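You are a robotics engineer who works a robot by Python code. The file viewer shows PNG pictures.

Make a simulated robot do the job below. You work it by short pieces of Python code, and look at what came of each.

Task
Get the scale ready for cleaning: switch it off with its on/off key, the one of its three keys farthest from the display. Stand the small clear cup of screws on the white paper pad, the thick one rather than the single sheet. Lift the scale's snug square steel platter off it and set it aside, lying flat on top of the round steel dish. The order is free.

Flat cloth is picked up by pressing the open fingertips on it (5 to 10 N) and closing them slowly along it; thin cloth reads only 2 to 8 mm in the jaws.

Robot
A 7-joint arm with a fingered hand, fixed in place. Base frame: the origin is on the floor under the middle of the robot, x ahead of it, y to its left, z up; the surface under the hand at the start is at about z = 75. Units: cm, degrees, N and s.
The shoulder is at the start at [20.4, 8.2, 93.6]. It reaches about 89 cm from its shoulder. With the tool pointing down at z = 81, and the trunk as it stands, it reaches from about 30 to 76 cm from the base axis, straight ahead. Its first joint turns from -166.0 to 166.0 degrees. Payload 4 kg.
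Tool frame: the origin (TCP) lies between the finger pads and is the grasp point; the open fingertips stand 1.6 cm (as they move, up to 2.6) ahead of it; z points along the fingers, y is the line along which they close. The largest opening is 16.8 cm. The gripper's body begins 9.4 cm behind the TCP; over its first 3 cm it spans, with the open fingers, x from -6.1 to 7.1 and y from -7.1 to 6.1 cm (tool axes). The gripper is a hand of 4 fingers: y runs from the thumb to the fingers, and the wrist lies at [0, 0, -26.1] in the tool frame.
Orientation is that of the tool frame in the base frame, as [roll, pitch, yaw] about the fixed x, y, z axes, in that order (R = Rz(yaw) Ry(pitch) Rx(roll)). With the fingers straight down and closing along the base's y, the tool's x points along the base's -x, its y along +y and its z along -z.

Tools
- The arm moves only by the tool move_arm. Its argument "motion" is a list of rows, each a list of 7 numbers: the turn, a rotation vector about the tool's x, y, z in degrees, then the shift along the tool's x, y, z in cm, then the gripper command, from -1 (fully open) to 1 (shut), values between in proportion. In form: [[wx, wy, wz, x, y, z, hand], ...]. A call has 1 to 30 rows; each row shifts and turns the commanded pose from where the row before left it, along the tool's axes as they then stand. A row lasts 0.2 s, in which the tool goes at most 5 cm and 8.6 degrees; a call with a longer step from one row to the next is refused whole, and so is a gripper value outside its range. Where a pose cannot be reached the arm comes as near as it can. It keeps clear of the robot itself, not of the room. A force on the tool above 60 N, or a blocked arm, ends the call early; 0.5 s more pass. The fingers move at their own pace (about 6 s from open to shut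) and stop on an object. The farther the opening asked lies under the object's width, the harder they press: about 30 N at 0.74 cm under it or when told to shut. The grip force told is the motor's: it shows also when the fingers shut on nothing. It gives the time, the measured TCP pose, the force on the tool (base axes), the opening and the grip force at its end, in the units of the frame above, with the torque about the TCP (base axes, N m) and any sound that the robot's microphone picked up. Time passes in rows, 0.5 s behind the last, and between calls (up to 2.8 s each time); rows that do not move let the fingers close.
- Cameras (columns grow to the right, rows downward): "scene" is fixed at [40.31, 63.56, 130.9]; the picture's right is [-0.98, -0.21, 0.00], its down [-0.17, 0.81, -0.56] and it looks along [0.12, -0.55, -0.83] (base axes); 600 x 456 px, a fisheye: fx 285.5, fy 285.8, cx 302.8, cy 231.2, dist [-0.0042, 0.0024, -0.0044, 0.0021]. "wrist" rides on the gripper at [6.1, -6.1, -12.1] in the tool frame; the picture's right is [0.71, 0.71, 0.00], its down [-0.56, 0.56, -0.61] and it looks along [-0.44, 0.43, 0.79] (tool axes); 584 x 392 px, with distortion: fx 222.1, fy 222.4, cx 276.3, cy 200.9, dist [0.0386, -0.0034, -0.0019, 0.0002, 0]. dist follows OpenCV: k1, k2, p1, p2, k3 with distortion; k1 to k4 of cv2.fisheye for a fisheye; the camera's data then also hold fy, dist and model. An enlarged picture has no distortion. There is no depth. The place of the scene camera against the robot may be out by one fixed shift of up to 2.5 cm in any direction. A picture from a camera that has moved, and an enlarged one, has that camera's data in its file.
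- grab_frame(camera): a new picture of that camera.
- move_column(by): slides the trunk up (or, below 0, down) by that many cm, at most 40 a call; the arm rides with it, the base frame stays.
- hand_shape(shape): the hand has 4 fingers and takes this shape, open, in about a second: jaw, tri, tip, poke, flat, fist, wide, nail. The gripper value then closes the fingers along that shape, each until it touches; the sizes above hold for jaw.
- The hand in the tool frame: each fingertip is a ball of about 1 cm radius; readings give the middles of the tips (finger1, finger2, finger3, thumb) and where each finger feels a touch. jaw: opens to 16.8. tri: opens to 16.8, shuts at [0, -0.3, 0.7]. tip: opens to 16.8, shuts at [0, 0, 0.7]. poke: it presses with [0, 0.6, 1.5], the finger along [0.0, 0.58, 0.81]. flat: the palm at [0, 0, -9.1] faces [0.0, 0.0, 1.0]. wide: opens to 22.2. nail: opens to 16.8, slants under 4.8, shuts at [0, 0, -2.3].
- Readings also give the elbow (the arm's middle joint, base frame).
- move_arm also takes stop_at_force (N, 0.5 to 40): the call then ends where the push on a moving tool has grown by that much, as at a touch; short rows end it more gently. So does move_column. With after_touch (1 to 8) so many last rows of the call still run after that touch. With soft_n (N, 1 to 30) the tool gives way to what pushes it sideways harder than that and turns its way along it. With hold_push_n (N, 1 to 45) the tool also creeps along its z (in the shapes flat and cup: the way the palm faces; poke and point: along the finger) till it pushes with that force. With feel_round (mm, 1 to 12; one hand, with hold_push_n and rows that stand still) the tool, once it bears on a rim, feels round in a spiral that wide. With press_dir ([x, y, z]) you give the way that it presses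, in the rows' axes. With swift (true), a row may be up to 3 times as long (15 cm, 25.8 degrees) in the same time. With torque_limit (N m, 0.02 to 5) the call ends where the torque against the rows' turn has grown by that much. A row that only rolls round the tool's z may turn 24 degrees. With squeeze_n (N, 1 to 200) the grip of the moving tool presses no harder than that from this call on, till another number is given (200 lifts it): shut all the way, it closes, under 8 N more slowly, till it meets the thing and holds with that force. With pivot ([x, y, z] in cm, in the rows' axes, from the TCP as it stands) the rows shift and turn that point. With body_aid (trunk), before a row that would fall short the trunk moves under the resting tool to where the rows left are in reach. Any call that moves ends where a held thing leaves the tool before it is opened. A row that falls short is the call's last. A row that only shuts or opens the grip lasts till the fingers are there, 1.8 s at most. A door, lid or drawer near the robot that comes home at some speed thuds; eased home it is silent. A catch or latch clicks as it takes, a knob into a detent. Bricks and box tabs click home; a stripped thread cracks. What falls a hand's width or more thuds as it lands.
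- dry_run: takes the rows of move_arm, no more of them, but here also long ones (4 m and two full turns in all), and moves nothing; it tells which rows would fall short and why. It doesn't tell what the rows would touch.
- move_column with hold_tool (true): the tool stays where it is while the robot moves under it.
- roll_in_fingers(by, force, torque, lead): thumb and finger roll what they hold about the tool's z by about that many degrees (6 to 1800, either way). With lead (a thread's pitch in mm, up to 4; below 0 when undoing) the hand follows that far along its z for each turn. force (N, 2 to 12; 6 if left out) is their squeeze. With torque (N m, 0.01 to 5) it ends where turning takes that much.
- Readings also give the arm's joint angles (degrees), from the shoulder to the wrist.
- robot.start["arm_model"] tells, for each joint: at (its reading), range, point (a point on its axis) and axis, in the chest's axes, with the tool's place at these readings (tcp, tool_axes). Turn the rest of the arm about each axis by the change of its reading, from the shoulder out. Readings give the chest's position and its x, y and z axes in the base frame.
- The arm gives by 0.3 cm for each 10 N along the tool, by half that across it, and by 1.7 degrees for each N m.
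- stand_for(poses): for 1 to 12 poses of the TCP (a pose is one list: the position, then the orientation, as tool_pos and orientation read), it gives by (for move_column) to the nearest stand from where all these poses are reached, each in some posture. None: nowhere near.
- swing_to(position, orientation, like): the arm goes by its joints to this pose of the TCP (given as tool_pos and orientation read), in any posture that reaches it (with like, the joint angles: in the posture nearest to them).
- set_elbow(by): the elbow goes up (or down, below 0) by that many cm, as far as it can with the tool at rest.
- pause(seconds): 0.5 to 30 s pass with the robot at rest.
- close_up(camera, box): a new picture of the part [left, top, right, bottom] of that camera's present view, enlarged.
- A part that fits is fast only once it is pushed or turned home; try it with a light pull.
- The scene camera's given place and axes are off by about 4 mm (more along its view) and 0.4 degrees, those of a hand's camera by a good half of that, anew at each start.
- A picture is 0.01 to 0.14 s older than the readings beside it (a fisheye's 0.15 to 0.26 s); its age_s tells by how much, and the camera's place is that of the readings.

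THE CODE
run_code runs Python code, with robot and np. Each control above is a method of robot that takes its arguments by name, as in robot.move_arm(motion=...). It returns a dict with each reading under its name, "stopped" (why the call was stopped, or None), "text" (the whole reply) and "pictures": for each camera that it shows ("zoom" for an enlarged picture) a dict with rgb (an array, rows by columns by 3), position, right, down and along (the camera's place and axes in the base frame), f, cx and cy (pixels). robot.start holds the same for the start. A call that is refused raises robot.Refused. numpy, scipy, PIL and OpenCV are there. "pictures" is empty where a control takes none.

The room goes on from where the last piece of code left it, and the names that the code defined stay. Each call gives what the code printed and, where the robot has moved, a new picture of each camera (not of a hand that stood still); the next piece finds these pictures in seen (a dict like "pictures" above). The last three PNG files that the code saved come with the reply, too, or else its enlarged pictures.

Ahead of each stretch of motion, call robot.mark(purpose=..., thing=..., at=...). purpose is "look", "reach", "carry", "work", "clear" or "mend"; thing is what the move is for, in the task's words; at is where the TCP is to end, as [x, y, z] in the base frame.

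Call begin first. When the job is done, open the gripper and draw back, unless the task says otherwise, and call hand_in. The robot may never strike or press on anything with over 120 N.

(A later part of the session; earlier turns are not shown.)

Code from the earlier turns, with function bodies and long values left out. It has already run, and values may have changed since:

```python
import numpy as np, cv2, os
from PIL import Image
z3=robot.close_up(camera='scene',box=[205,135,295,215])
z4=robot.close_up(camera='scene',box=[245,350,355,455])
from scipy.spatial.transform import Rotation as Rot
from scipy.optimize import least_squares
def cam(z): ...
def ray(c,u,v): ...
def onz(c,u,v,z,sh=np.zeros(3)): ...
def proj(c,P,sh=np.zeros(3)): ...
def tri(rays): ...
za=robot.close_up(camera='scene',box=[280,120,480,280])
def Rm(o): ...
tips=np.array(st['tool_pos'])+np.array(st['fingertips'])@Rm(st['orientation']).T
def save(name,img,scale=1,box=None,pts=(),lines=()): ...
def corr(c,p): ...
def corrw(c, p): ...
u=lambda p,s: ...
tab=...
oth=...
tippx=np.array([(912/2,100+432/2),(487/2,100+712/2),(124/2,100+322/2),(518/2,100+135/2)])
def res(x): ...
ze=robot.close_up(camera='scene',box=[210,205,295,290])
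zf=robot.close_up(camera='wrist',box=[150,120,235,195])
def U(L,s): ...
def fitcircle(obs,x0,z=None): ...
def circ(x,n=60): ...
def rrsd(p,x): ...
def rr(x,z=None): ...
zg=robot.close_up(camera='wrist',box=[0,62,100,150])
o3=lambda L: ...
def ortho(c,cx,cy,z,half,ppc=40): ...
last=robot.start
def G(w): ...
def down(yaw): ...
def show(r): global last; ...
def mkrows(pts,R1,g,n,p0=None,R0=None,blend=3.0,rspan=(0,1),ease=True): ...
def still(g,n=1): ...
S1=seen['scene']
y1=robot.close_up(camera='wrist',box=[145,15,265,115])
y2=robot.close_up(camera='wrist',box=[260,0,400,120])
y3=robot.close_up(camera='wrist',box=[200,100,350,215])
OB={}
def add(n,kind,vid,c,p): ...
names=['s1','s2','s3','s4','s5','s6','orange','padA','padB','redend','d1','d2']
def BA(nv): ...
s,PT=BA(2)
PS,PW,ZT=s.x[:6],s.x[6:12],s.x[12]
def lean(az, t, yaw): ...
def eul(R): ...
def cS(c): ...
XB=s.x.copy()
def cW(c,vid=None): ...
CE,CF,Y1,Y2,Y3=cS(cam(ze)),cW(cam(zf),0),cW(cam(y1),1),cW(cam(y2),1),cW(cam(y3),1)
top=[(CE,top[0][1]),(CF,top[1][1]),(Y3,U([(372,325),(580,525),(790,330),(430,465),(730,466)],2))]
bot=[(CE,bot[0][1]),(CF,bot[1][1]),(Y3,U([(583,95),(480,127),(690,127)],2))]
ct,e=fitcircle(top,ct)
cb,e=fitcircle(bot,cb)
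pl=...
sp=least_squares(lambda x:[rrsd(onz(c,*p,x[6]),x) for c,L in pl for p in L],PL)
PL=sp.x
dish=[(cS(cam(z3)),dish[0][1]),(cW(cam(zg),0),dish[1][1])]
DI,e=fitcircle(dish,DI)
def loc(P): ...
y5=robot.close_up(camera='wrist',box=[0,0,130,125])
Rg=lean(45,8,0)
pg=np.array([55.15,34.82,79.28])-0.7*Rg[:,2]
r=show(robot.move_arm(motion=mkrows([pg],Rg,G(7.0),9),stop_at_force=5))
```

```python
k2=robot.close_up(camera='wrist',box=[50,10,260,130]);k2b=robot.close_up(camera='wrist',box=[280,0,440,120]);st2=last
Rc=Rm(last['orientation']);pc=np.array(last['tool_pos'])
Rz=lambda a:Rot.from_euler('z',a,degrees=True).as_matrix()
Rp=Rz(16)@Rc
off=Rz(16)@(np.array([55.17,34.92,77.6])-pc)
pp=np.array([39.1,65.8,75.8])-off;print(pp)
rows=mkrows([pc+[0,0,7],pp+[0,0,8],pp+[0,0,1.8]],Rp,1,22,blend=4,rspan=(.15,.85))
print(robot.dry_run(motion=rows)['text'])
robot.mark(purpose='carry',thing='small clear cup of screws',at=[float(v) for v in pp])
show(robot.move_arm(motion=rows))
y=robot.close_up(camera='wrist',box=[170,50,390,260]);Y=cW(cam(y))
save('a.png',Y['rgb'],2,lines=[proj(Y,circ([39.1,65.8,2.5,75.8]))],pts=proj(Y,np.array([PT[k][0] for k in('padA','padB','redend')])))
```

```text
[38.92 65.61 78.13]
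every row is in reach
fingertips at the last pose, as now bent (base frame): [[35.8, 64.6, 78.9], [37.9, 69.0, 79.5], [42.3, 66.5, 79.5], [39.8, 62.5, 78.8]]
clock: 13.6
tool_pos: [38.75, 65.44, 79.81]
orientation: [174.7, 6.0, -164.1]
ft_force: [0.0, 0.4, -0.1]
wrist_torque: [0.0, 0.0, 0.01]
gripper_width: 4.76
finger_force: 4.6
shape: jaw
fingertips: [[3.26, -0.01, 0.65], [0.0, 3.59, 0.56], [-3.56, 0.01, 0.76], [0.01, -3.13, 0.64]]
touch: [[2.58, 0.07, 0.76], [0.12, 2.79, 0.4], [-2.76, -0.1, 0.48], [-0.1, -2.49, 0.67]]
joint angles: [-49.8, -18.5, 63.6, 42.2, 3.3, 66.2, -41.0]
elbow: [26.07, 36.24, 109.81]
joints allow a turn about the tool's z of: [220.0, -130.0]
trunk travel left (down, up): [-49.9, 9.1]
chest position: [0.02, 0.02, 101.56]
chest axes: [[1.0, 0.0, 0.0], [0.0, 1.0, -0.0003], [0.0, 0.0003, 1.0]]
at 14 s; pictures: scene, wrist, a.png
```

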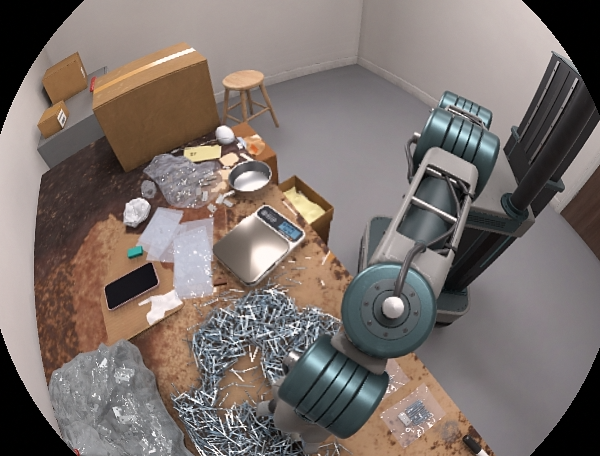

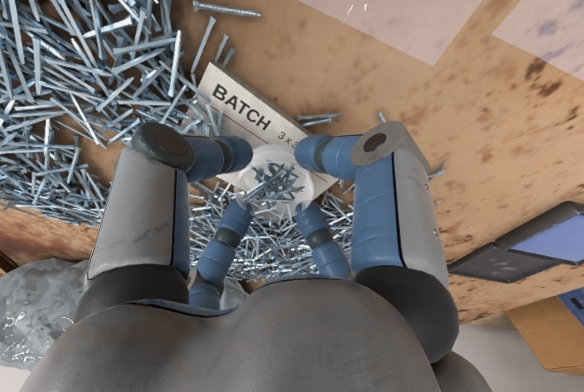

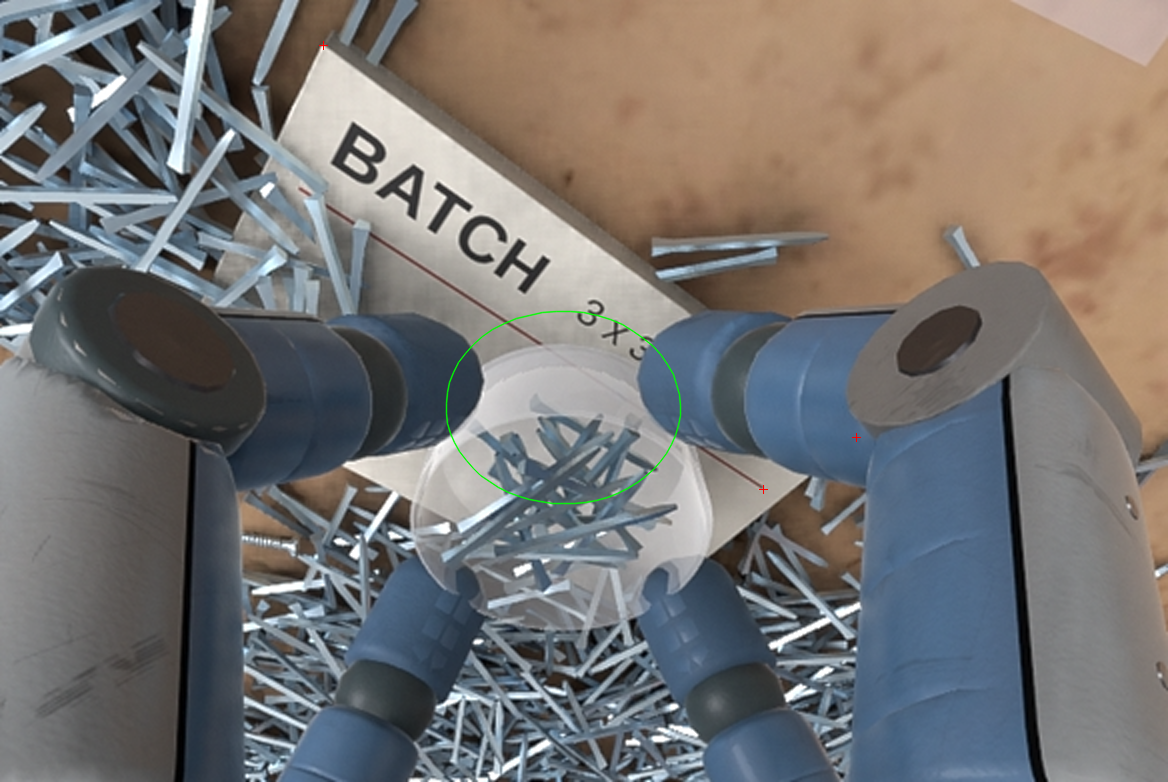

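```python
rows=mkrows([pp+[0,0,.3]],None,1,4,ease=False)+mkrows([pp-[0,0,.3]],None,1,5,p0=pp+[0,0,.3],ease=False)
robot.mark(purpose='carry',thing='small clear cup of screws',at=[float(v) for v in pp])
show(robot.move_arm(motion=rows,stop_at_force=1.5))
y=robot.close_up(camera='wrist',box=[170,50,390,260]);Y=cW(cam(y))
save('a.png',Y['rgb'],2,lines=[proj(Y,circ([39.1,65.8,2.5,75.8]))],pts=proj(Y,np.array([PT[k][0] for k in('padA','padB','redend')])))
```

```text
clock: 15.3
tool_pos: [38.91, 65.59, 78.52]
orientation: [174.6, 5.8, -164.1]
ft_force: [-0.3, 0.8, 2.1]
wrist_torque: [-0.03, 0.03, 0.0]
gripper_width: 4.76
finger_force: 5.3
shape: jaw
fingertips: [[3.26, -0.01, 0.65], [0.04, 3.63, 0.71], [-3.56, 0.01, 0.76], [0.01, -3.13, 0.64]]
touch: [[2.56, 0.07, 0.72], [0.15, 2.78, 0.51], [-2.72, -0.12, 0.5], [-0.12, -2.52, 0.69]]
joint angles: [-50.4, -17.5, 65.8, 40.8, 3.0, 65.6, -41.2]
elbow: [26.1, 36.51, 108.75]
joints allow a turn about the tool's z of: [220.0, -130.0]
trunk travel left (down, up): [-49.9, 9.1]
chest position: [0.02, 0.01, 101.56]
chest axes: [[1.0, 0.0, 0.0], [0.0, 1.0, -0.0002], [0.0, 0.0002, 1.0]]
stopped in row 6: the force on the tool changed by as much as was asked; the commanded pose now lies on the row's line, as far along as the tool got
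at 16 s; pictures: scene, wrist, a.png
```

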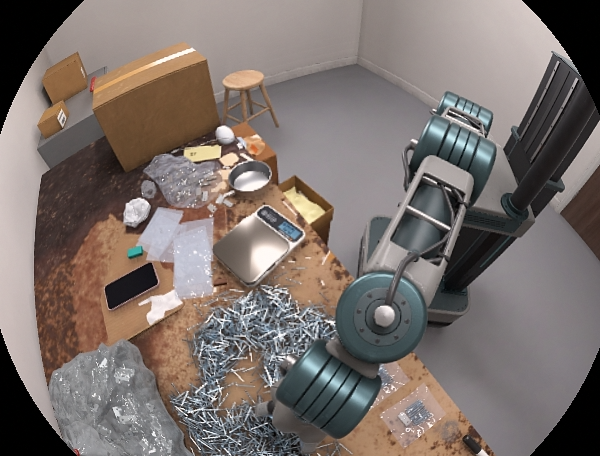

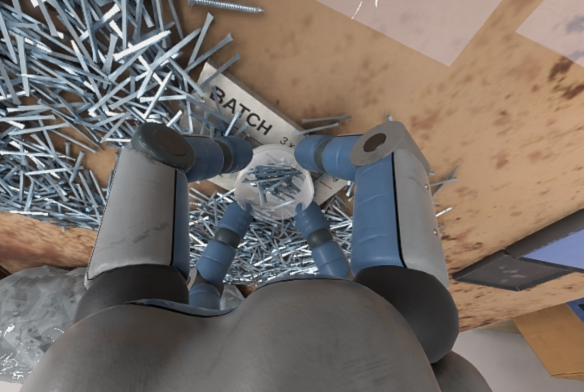

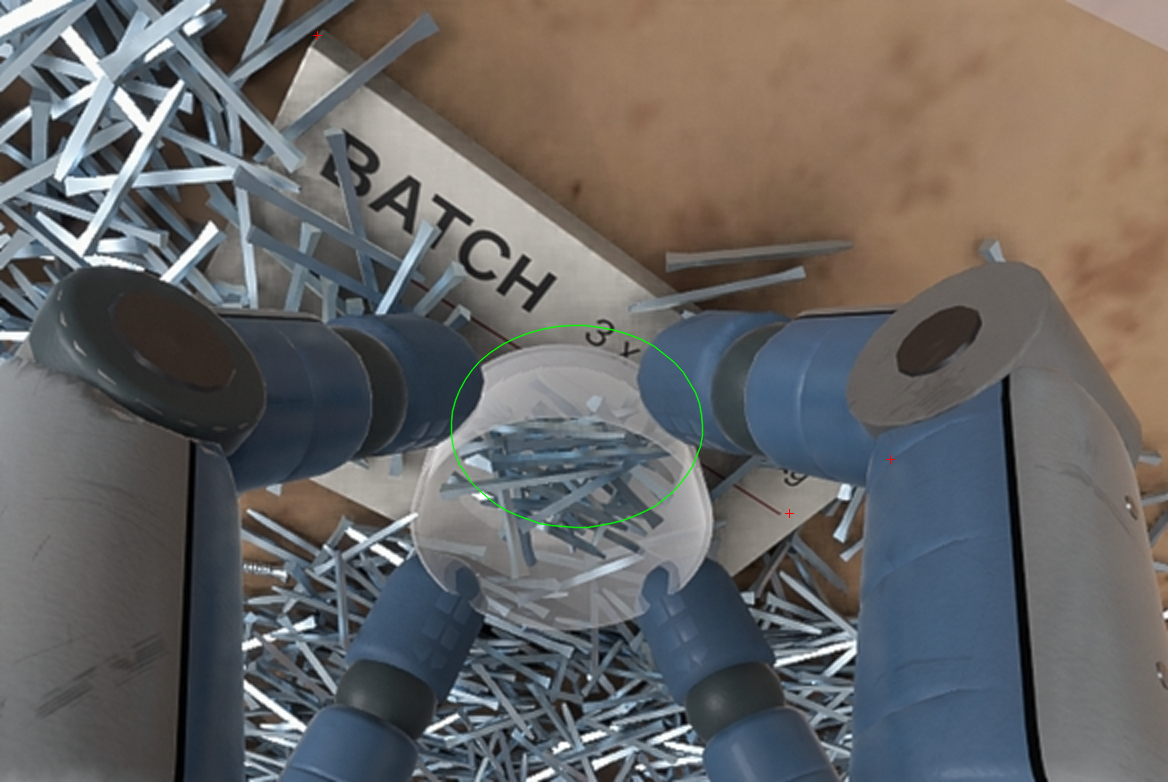

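```python
a=robot.close_up(camera='wrist',box=[220,125,330,230])
save('a.png',cam(a)['rgb'],2)
b=robot.close_up(camera='scene',box=[160,270,350,456])
cb_=cam(b);g=np.mgrid[0:600,0:600]
Pts=cb_['position']+50*(((g[1].ravel()-cb_['cx'])/cb_['f'])[:,None]*cb_['right']+((g[0].ravel()-cb_['cy'])/cb_['f'])[:,None]*cb_['down']+cb_['along'])
q=proj(S1,Pts).astype(np.float32);old=cv2.remap(np.array(S1['rgb']),q[:,0].reshape(600,600),q[:,1].reshape(600,600),cv2.INTER_CUBIC)
save('b.png',np.hstack([old,cb_['rgb']]),1.4)
c=robot.close_up(camera='wrist',box=[170,50,390,260]);save('c.png',cam(c)['rgb'],2)
```

```text
at 20 s; pictures: a.png, b.png, c.png
```

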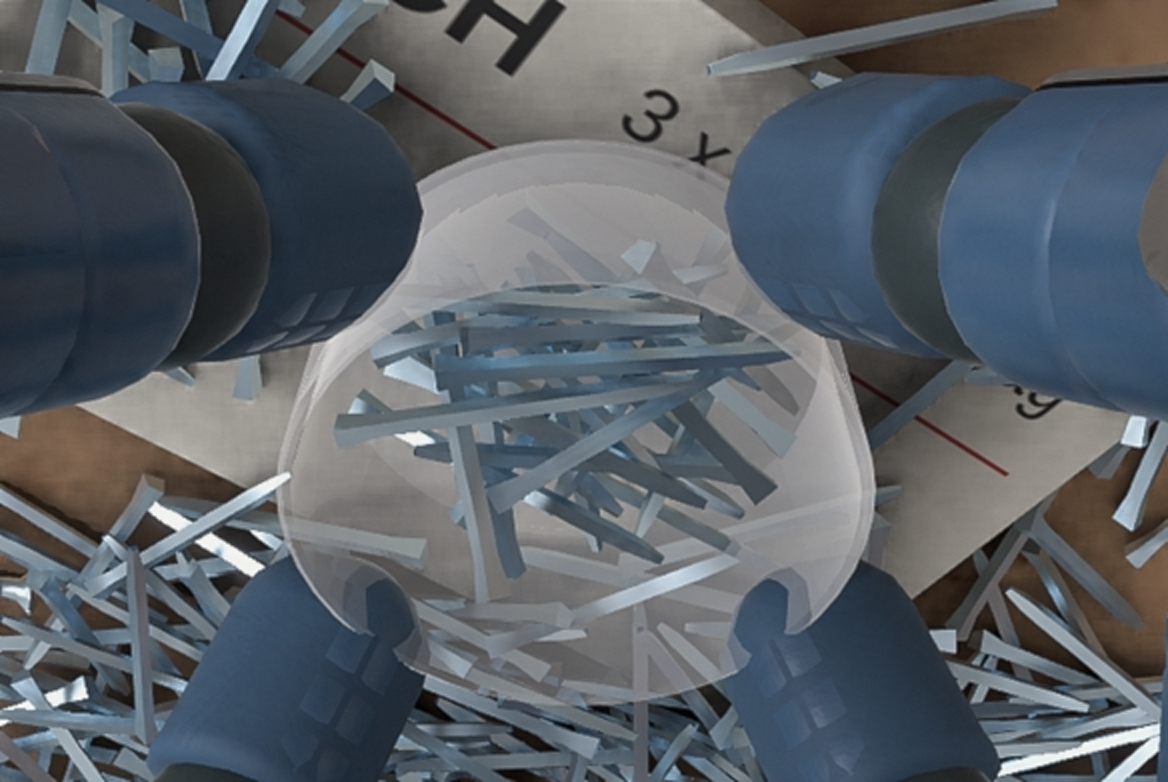

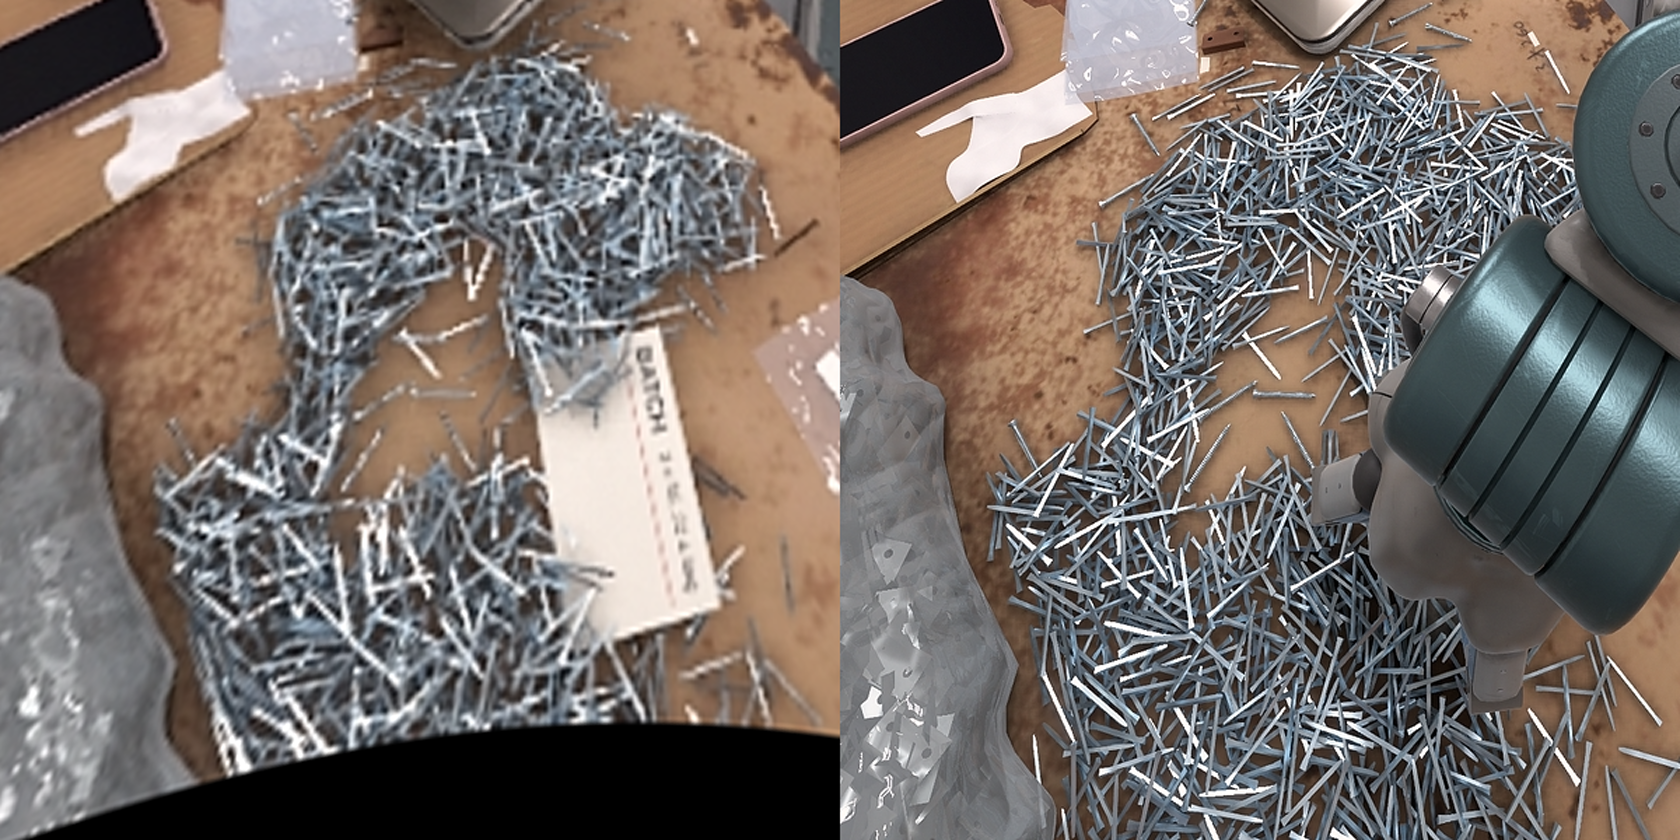

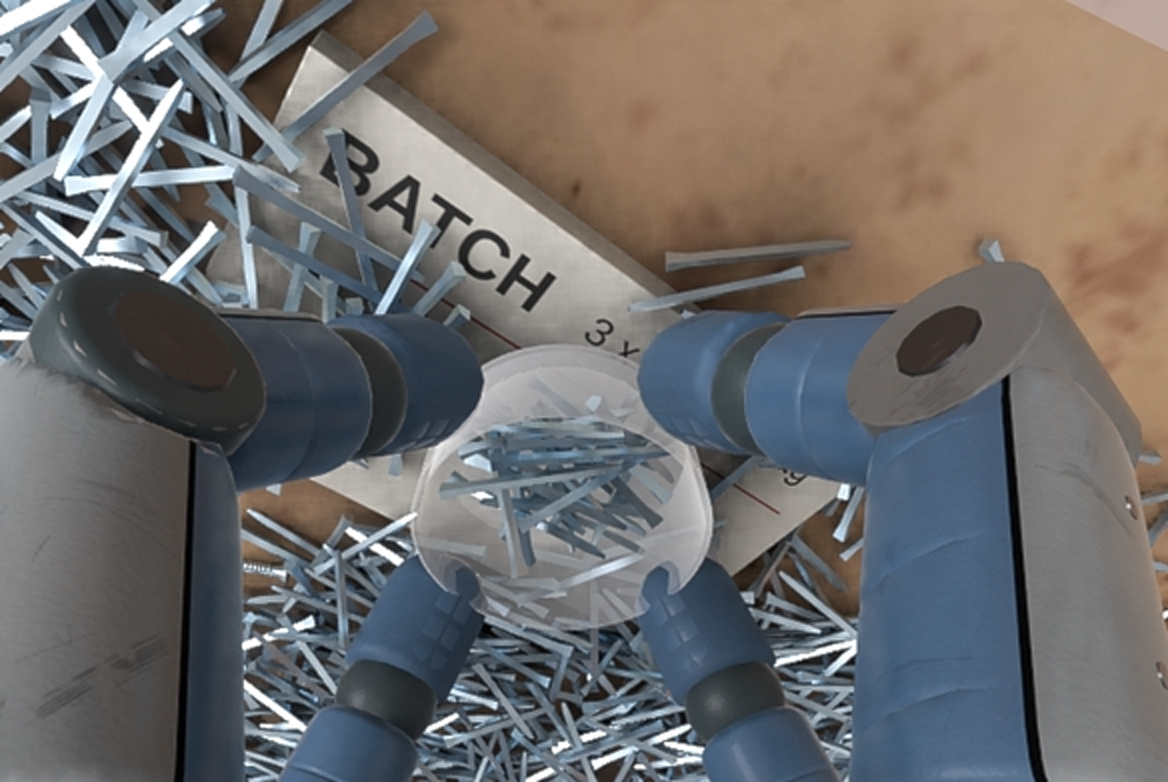

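```python
print(sorted(os.listdir('.'))[-16:])
YC=cW(cam(c)); st3=last
im0,T=ortho(cS(cam(z4)),39,64,75.8,9,50)
im1,T=ortho(YC,39,64,75.8,9,50)
Image.fromarray(np.hstack([im0,im1])).save('a.png')
e=np.array(cam(a)['rgb']);lab=cv2.cvtColor(e,cv2.COLOR_RGB2LAB);lab[...,0]=cv2.createCLAHE(3,(4,4)).apply(lab[...,0]);e=cv2.cvtColor(lab,cv2.COLOR_LAB2RGB)
save('b.png',e,3.5,[120,50,500,360])
```

```text
['.link', '.mark', '.new', '.shown', 'a.png', 'b.png', 'c.png', 'now.json', 'pics', 'printed.txt']
at 20 s; pictures: a.png, b.png
```

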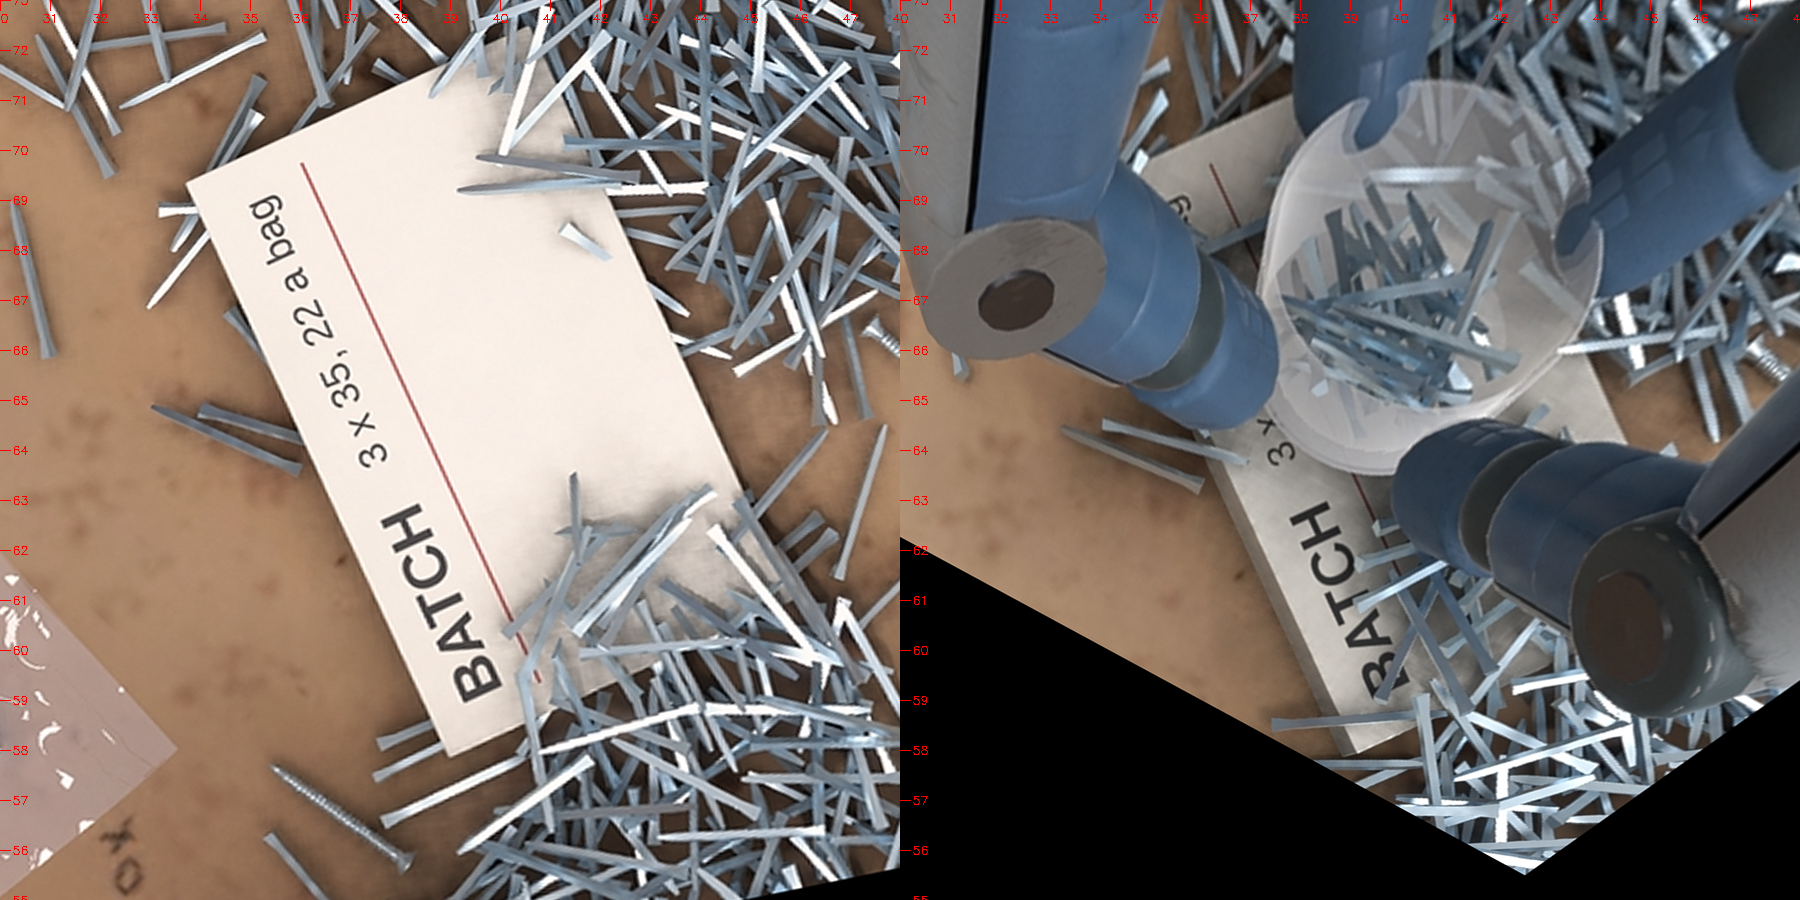

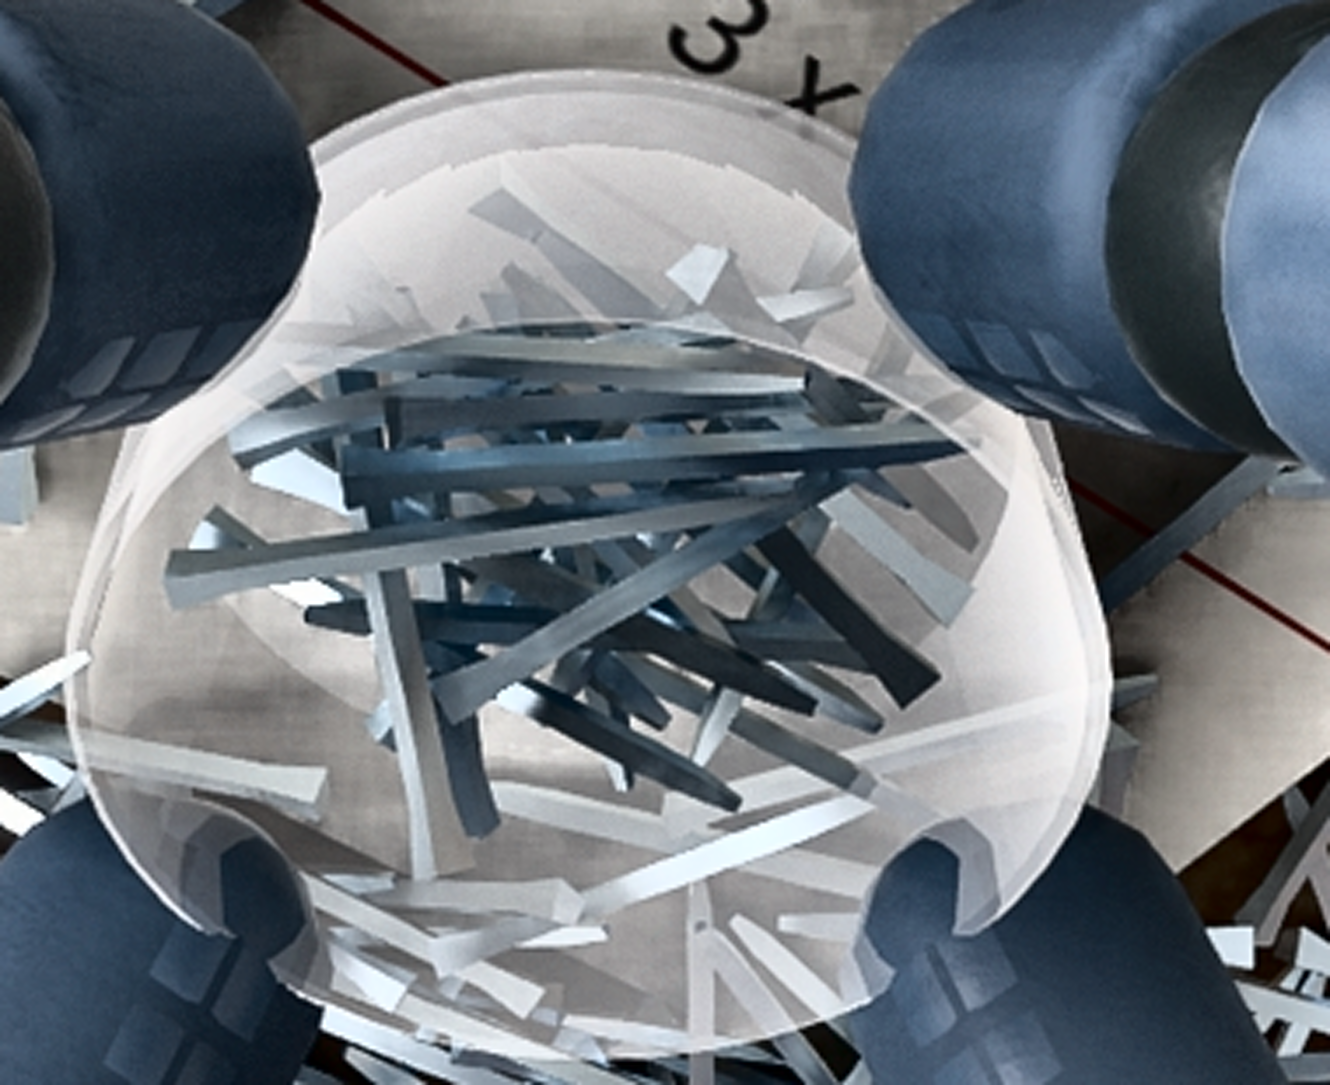

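```python
show(robot.pause(seconds=1))
print(sorted(os.listdir('pics'))[-22:])
K2=cW(cam(k2));K2b=cW(cam(k2b))
save('a.png',K2['rgb'],2,pts=proj(K2,np.array([PT[k][0] for k in('on','tare','unit','d3','d4','shole')])),lines=[proj(K2,rr(PL))])
save('b.png',K2b['rgb'],2,pts=proj(K2b,np.array([PT[k][0] for k in('s1','s2','s3','d2','orange')])),lines=[proj(K2b,rr(PL))])
```

```text
clock: 24.2
tool_pos: [38.9, 65.6, 78.54]
orientation: [174.6, 5.8, -164.1]
ft_force: [-0.2, -0.4, 1.4]
mean force: [0.08, -0.05, 1.44]
wrist_torque: [-0.03, 0.02, 0.03]
gripper_width: 4.76
finger_force: 4.6
shape: jaw
fingertips: [[3.26, -0.01, 0.65], [0.04, 3.63, 0.71], [-3.56, 0.01, 0.76], [0.01, -3.13, 0.64]]
touch: [[2.49, 0.12, 0.59], [0.09, 2.81, 0.41], [-2.83, -0.09, 0.49], [-0.07, -2.55, 0.72]]
joint angles: [-50.4, -17.5, 65.7, 40.7, 3.0, 65.6, -41.2]
elbow: [26.1, 36.51, 108.75]
trunk travel left (down, up): [-49.9, 9.1]
chest position: [0.02, 0.01, 101.56]
chest axes: [[1.0, 0.0, 0.0], [0.0, 1.0, -0.0002], [0.0, 0.0002, 1.0]]
['049_zoom.json', '049_zoom.png', '050_zoom.json', '050_zoom.png', '053_zoom.json', '053_zoom.png', '054_scene.json', '054_scene.png', '054_wrist.json', '054_wrist.png', '056_zoom.json', '056_zoom.png', '057_scene.json', '057_scene.png', '057_wrist.json', '057_wrist.png', '058_zoom.json', '058_zoom.png', '059_zoom.json', '059_zoom.png', '060_zoom.json', '060_zoom.png']
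at 24 s; pictures: scene, wrist, a.png, b.png
```

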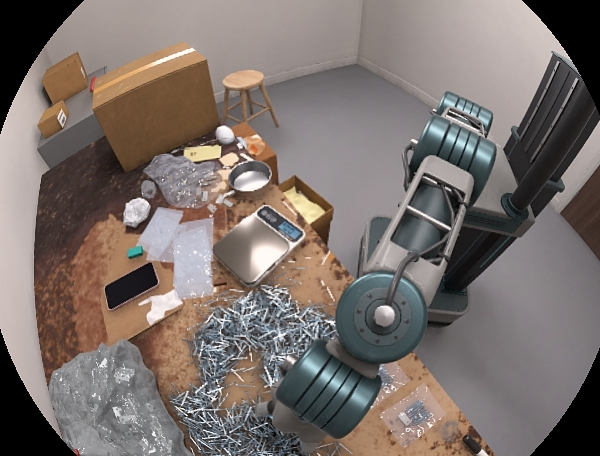

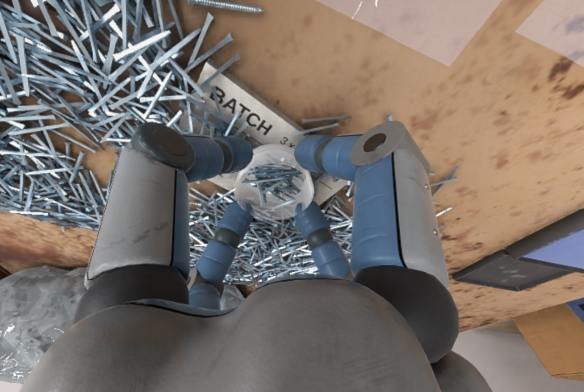

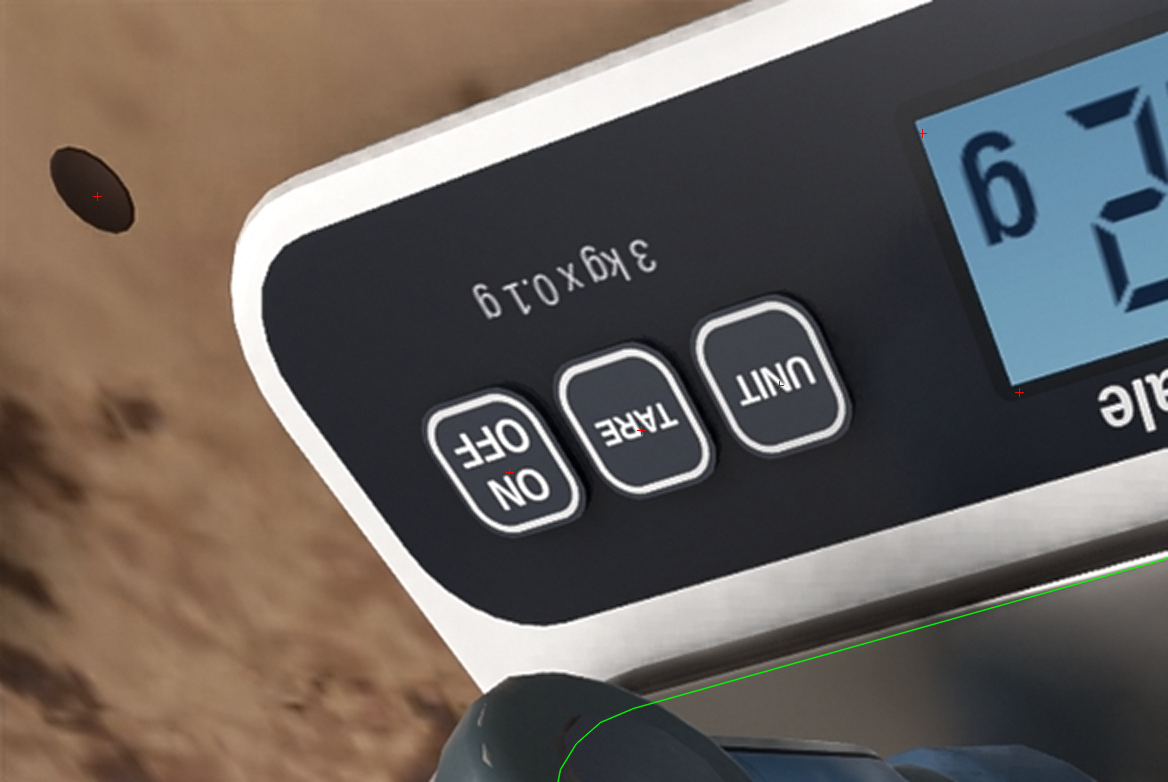

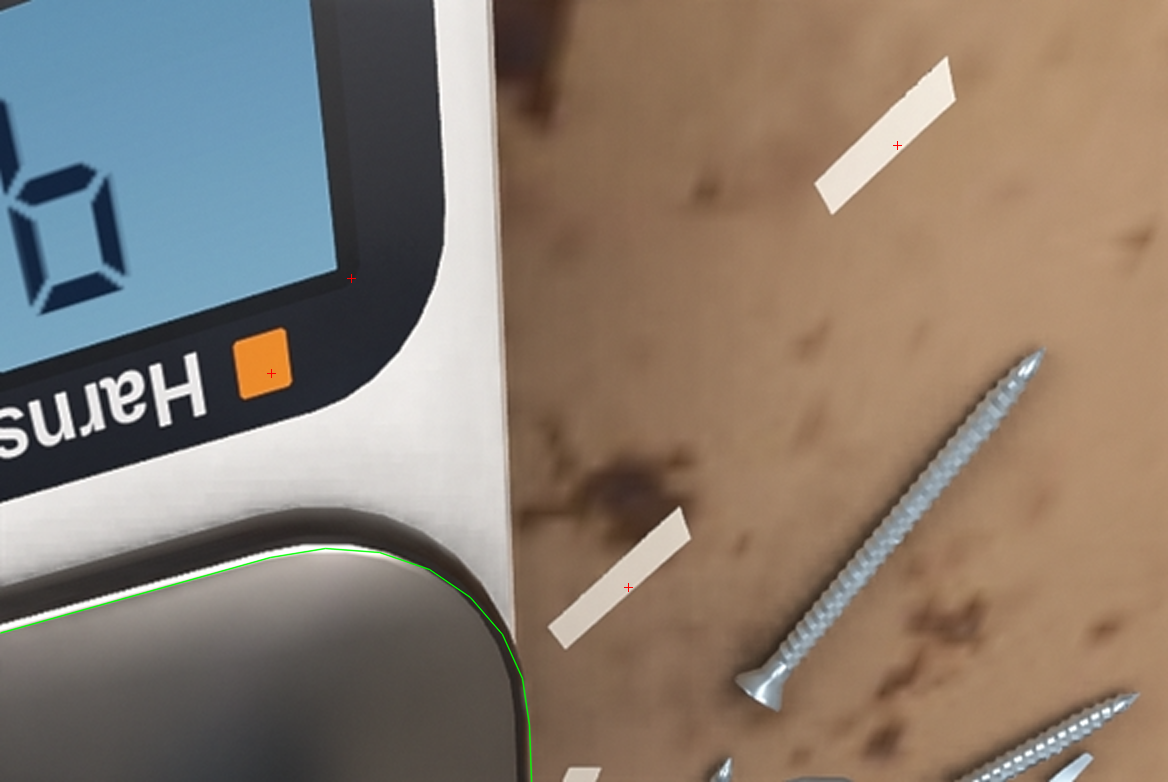

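```python
import json
def loadcam(n):
    d=json.load(open(f'pics/{n}.json')); d={k:(np.array(v) if isinstance(v,list) else v) for k,v in d.items()}; d['rgb']=np.array(Image.open(f'pics/{n}.png').convert('RGB')); return d
H=loadcam('053_zoom');print({k:v for k,v in H.items() if k!='rgb'})
for n,p in {'on':(503,463),'tare':(635,421),'unit':(771,377),'d3':(916,121),'d4':(1011,386),'shole':(92,190)}.items(): add(n,'w',2,cam(k2),u(p,2))
for n,p in {'s1':(885,137),'s2':(620,579),'d2':(337,269),'orange':(262,363.5)}.items(): add(n,'w',2,cam(k2b),u(p,2))
add('padA','w',3,H,u((324,45),2));add('redend','w',3,H,u((762,488),2))
add('spot','w',3,H,u((569,177),2));add('spot','s',-1,cam(z4),tuple(proj(cS(cam(z4)),[39+(341-450)/50,64-(560-450)/50,75.8])[0]))
s,PT=BA(4);XB=s.x.copy();PS,PW,ZT=XB[:6],XB[6:12],XB[12];print(XB,s.cost)
for n in PT: print(n,PT[n])
YC=cW(cam(c));YH=cW(H)
zp=PT['padA'][0][2]
im0,T=ortho(YH,38,64,zp,8,55);im1,T=ortho(YC,38,64,zp,8,55)
Image.fromarray(np.hstack([im0,im1])).save('a.png')
print(onz(YH,*u((569,177),2),ZT),onz(YC,*u((577,187),2),ZT))
```

```text
{'position': array([33.73, 56.48, 90.53]), 'right': array([-0.88,  0.48, -0.01]), 'down': array([0.33, 0.61, 0.72]), 'along': array([ 0.35,  0.63, -0.7 ]), 'f': 420.7, 'cx': 285.2, 'cy': 279.7, 'age_s': 0.038}
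[-1.11  0.42 -0.93 -0.09 -0.09 -0.42 -0.   -0.03 -0.06 -0.13  0.17 -0.14 74.83  0.01  0.01  0.01  0.03 -0.02  0.04 -0.   -0.05 -0.03 -0.03  0.01 -0.03 -0.01
  0.03  0.03  0.02  0.01  0.   -0.   -0.   -0.   -0.    0.    0.  ] 14.875988474393164
s1 (array([44.13, 34.03, 74.83]), [0.01, 0.01, 0.01, 0.0])
s2 (array([47.51, 35.67, 74.83]), [0.01, 0.01, 0.01, 0.01])
s3 (array([49.03, 37.38, 74.84]), [0.01, 0.01, 0.01])
s4 (array([40.02, 39.4 , 74.83]), [0.01, 0.01])
s5 (array([40.9 , 35.15, 74.88]), [0.01, 0.01])
s6 (array([39.81, 31.4 , 74.78]), [0.01, 0.01])
orange (array([48.75, 31.17, 76.61]), [0.01, 0.01, 0.01, 0.0])
padA (array([38.99, 57.91, 75.7 ]), [0.01, 0.01, 0.0])
padB (array([33.75, 69.39, 75.69]), [0.03, 0.03])
redend (array([36.04, 69.77, 75.79]), [0.0, 0.01, 0.01])
d1 (array([46.85, 29.2 , 76.66]), [0.01, 0.01, 0.01])
d2 (array([47.91, 31.07, 76.7 ]), [0.04, 0.02, 0.02, 0.01])
on (array([56.47, 25.35, 76.8 ]), [0.01, 0.01, 0.01])
tare (array([55.16, 26.11, 76.75]), [0.0, 0.0, 0.0])
unit (array([53.83, 26.87, 76.77]), [0.01, 0.01, 0.01])
d3 (array([51.2 , 26.71, 76.68]), [0.01, 0.04, 0.02])
d4 (array([52.27, 28.57, 76.65]), [0.01, 0.02, 0.01])
swasher (array([72.39, 10.06, 74.9 ]), [0.0, 0.0])
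shole (array([58.03, 21.05, 74.85]), [0.03, 0.02, 0.01])
br (array([60.72, 43.37, 75.15]), [0.0, 0.01, 0.0])
spot (array([36.79, 61.79, 74.81]), [0.01, 0.01])
[36.78 61.8  74.83] [36.95 61.83 74.83]
at 24 s; pictures: a.png
```

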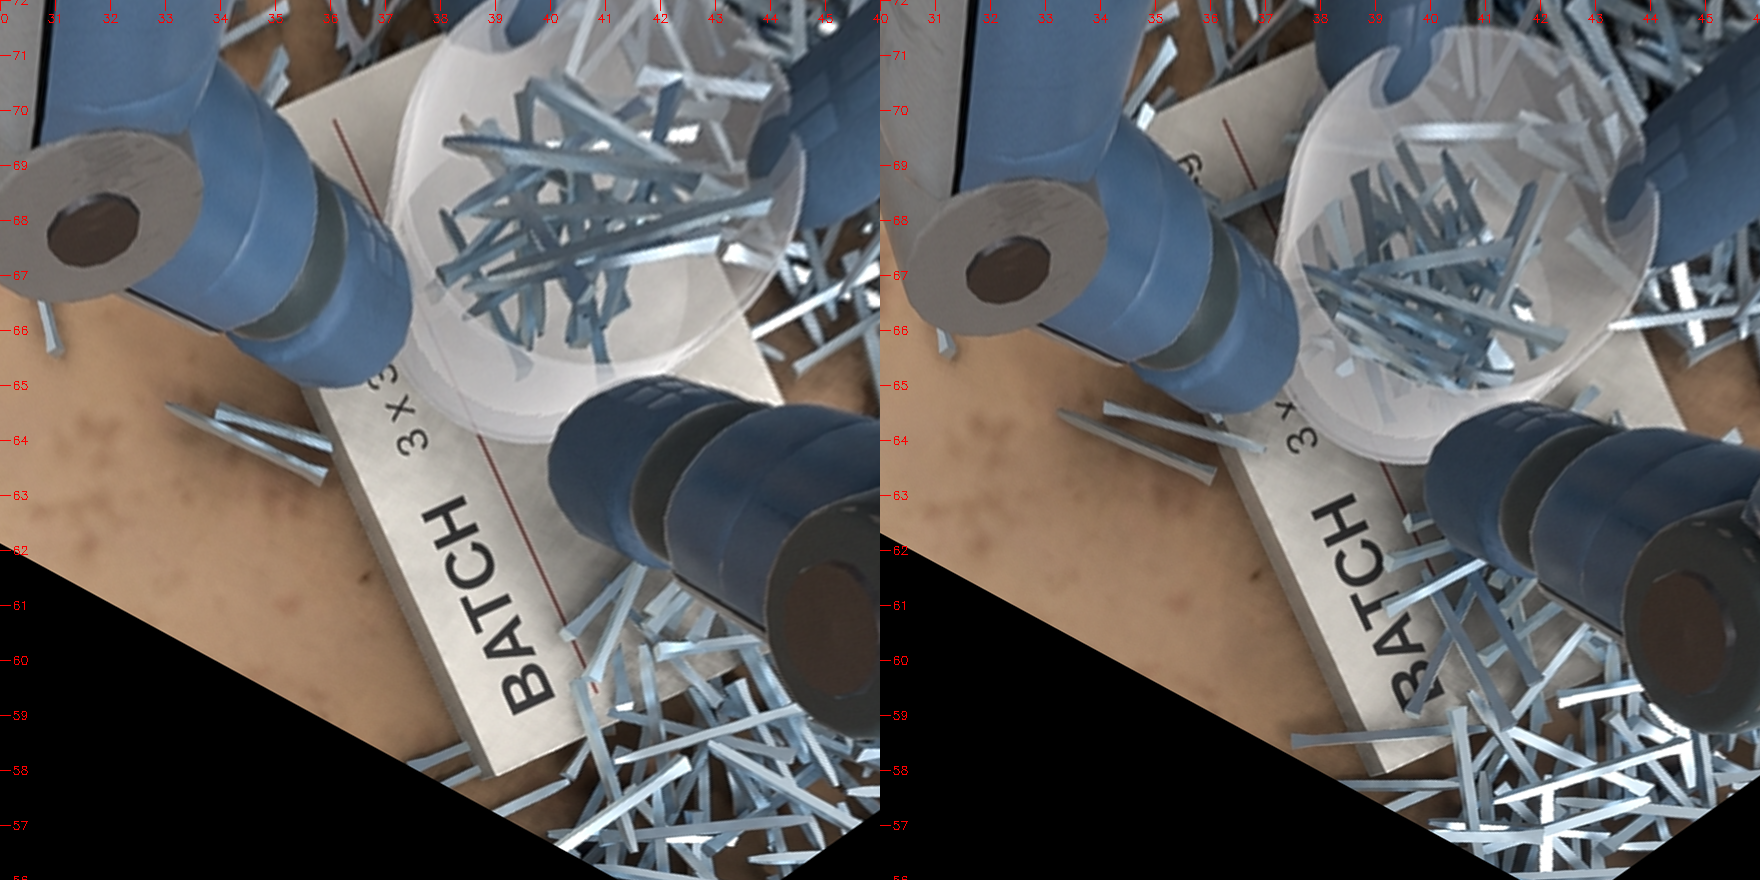

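```python
robot.mark(purpose='clear',thing='small clear cup of screws',at=last['tool_pos'])
show(robot.move_arm(motion=still(G(6.6),3)))
a2=robot.close_up(camera='wrist',box=[220,125,330,230])
save('a.png',cam(a2)['rgb'],2)
save('b.png',(cam(a2)['rgb']*.5+cam(a)['rgb']*.5).astype(np.uint8),2)
```

```text
clock: 26.4
tool_pos: [38.9, 65.6, 78.52]
orientation: [174.6, 6.0, -164.1]
ft_force: [0.1, 0.3, 0.4]
mean force: [0.0, 0.41, 1.09]
wrist_torque: [0.02, 0.01, -0.03]
gripper_width: 6.63
finger_force: 0.0
shape: jaw
fingertips: [[4.16, 0.07, 0.53], [-0.03, 4.17, 0.75], [-4.26, -0.03, 0.7], [0.02, -4.26, 0.69]]
joint angles: [-50.4, -17.5, 65.8, 40.7, 3.2, 65.7, -41.2]
elbow: [26.1, 36.51, 108.75]
joints allow a turn about the tool's z of: [220.0, -130.0]
trunk travel left (down, up): [-49.9, 9.1]
chest position: [0.02, 0.02, 101.56]
chest axes: [[1.0, 0.0, 0.0], [0.0, 1.0, -0.0002], [0.0, 0.0002, 1.0]]
at 27 s; pictures: scene, wrist, a.png, b.png
```

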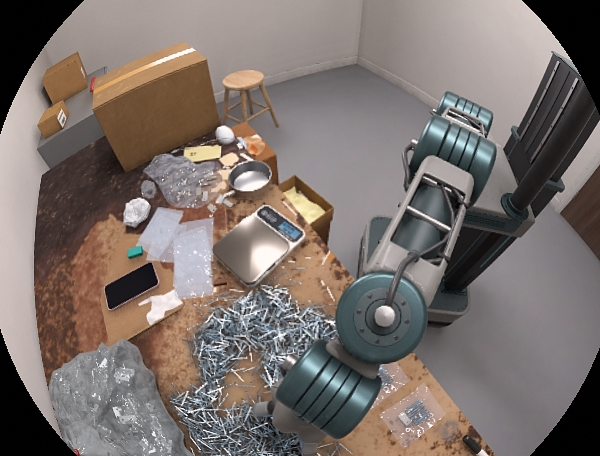

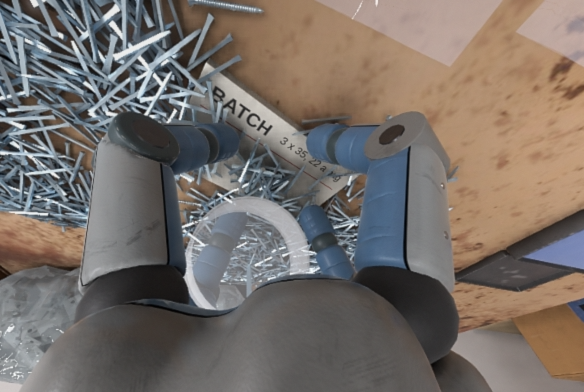

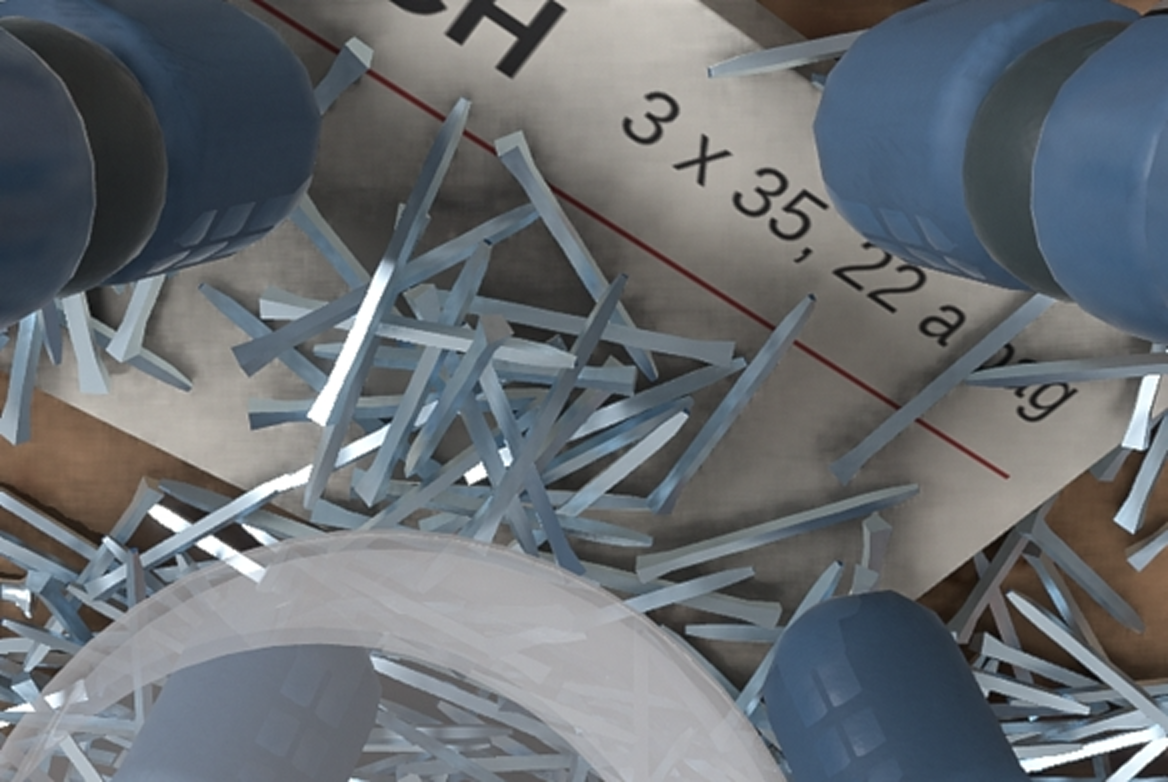

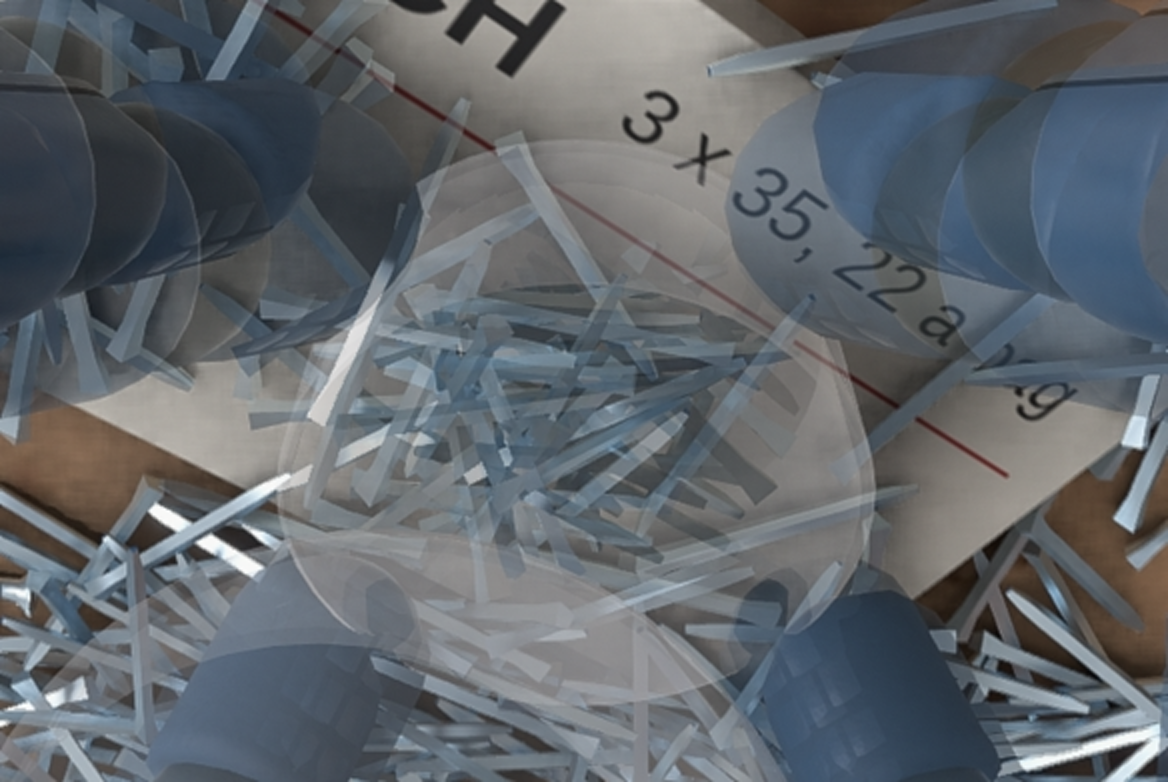

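```python
g=robot.grab_frame(camera='wrist');print(g['text'])
save('a.png',g['pictures']['wrist']['rgb'],2)
b=robot.close_up(camera='wrist',box=[150,110,380,330]);save('b.png',cam(b)['rgb'],2)
b2=robot.close_up(camera='scene',box=[190,320,350,456]);save('c.png',cam(b2)['rgb'],1.5)
```

```text
taken
at 31 s; pictures: a.png, b.png, c.png
```

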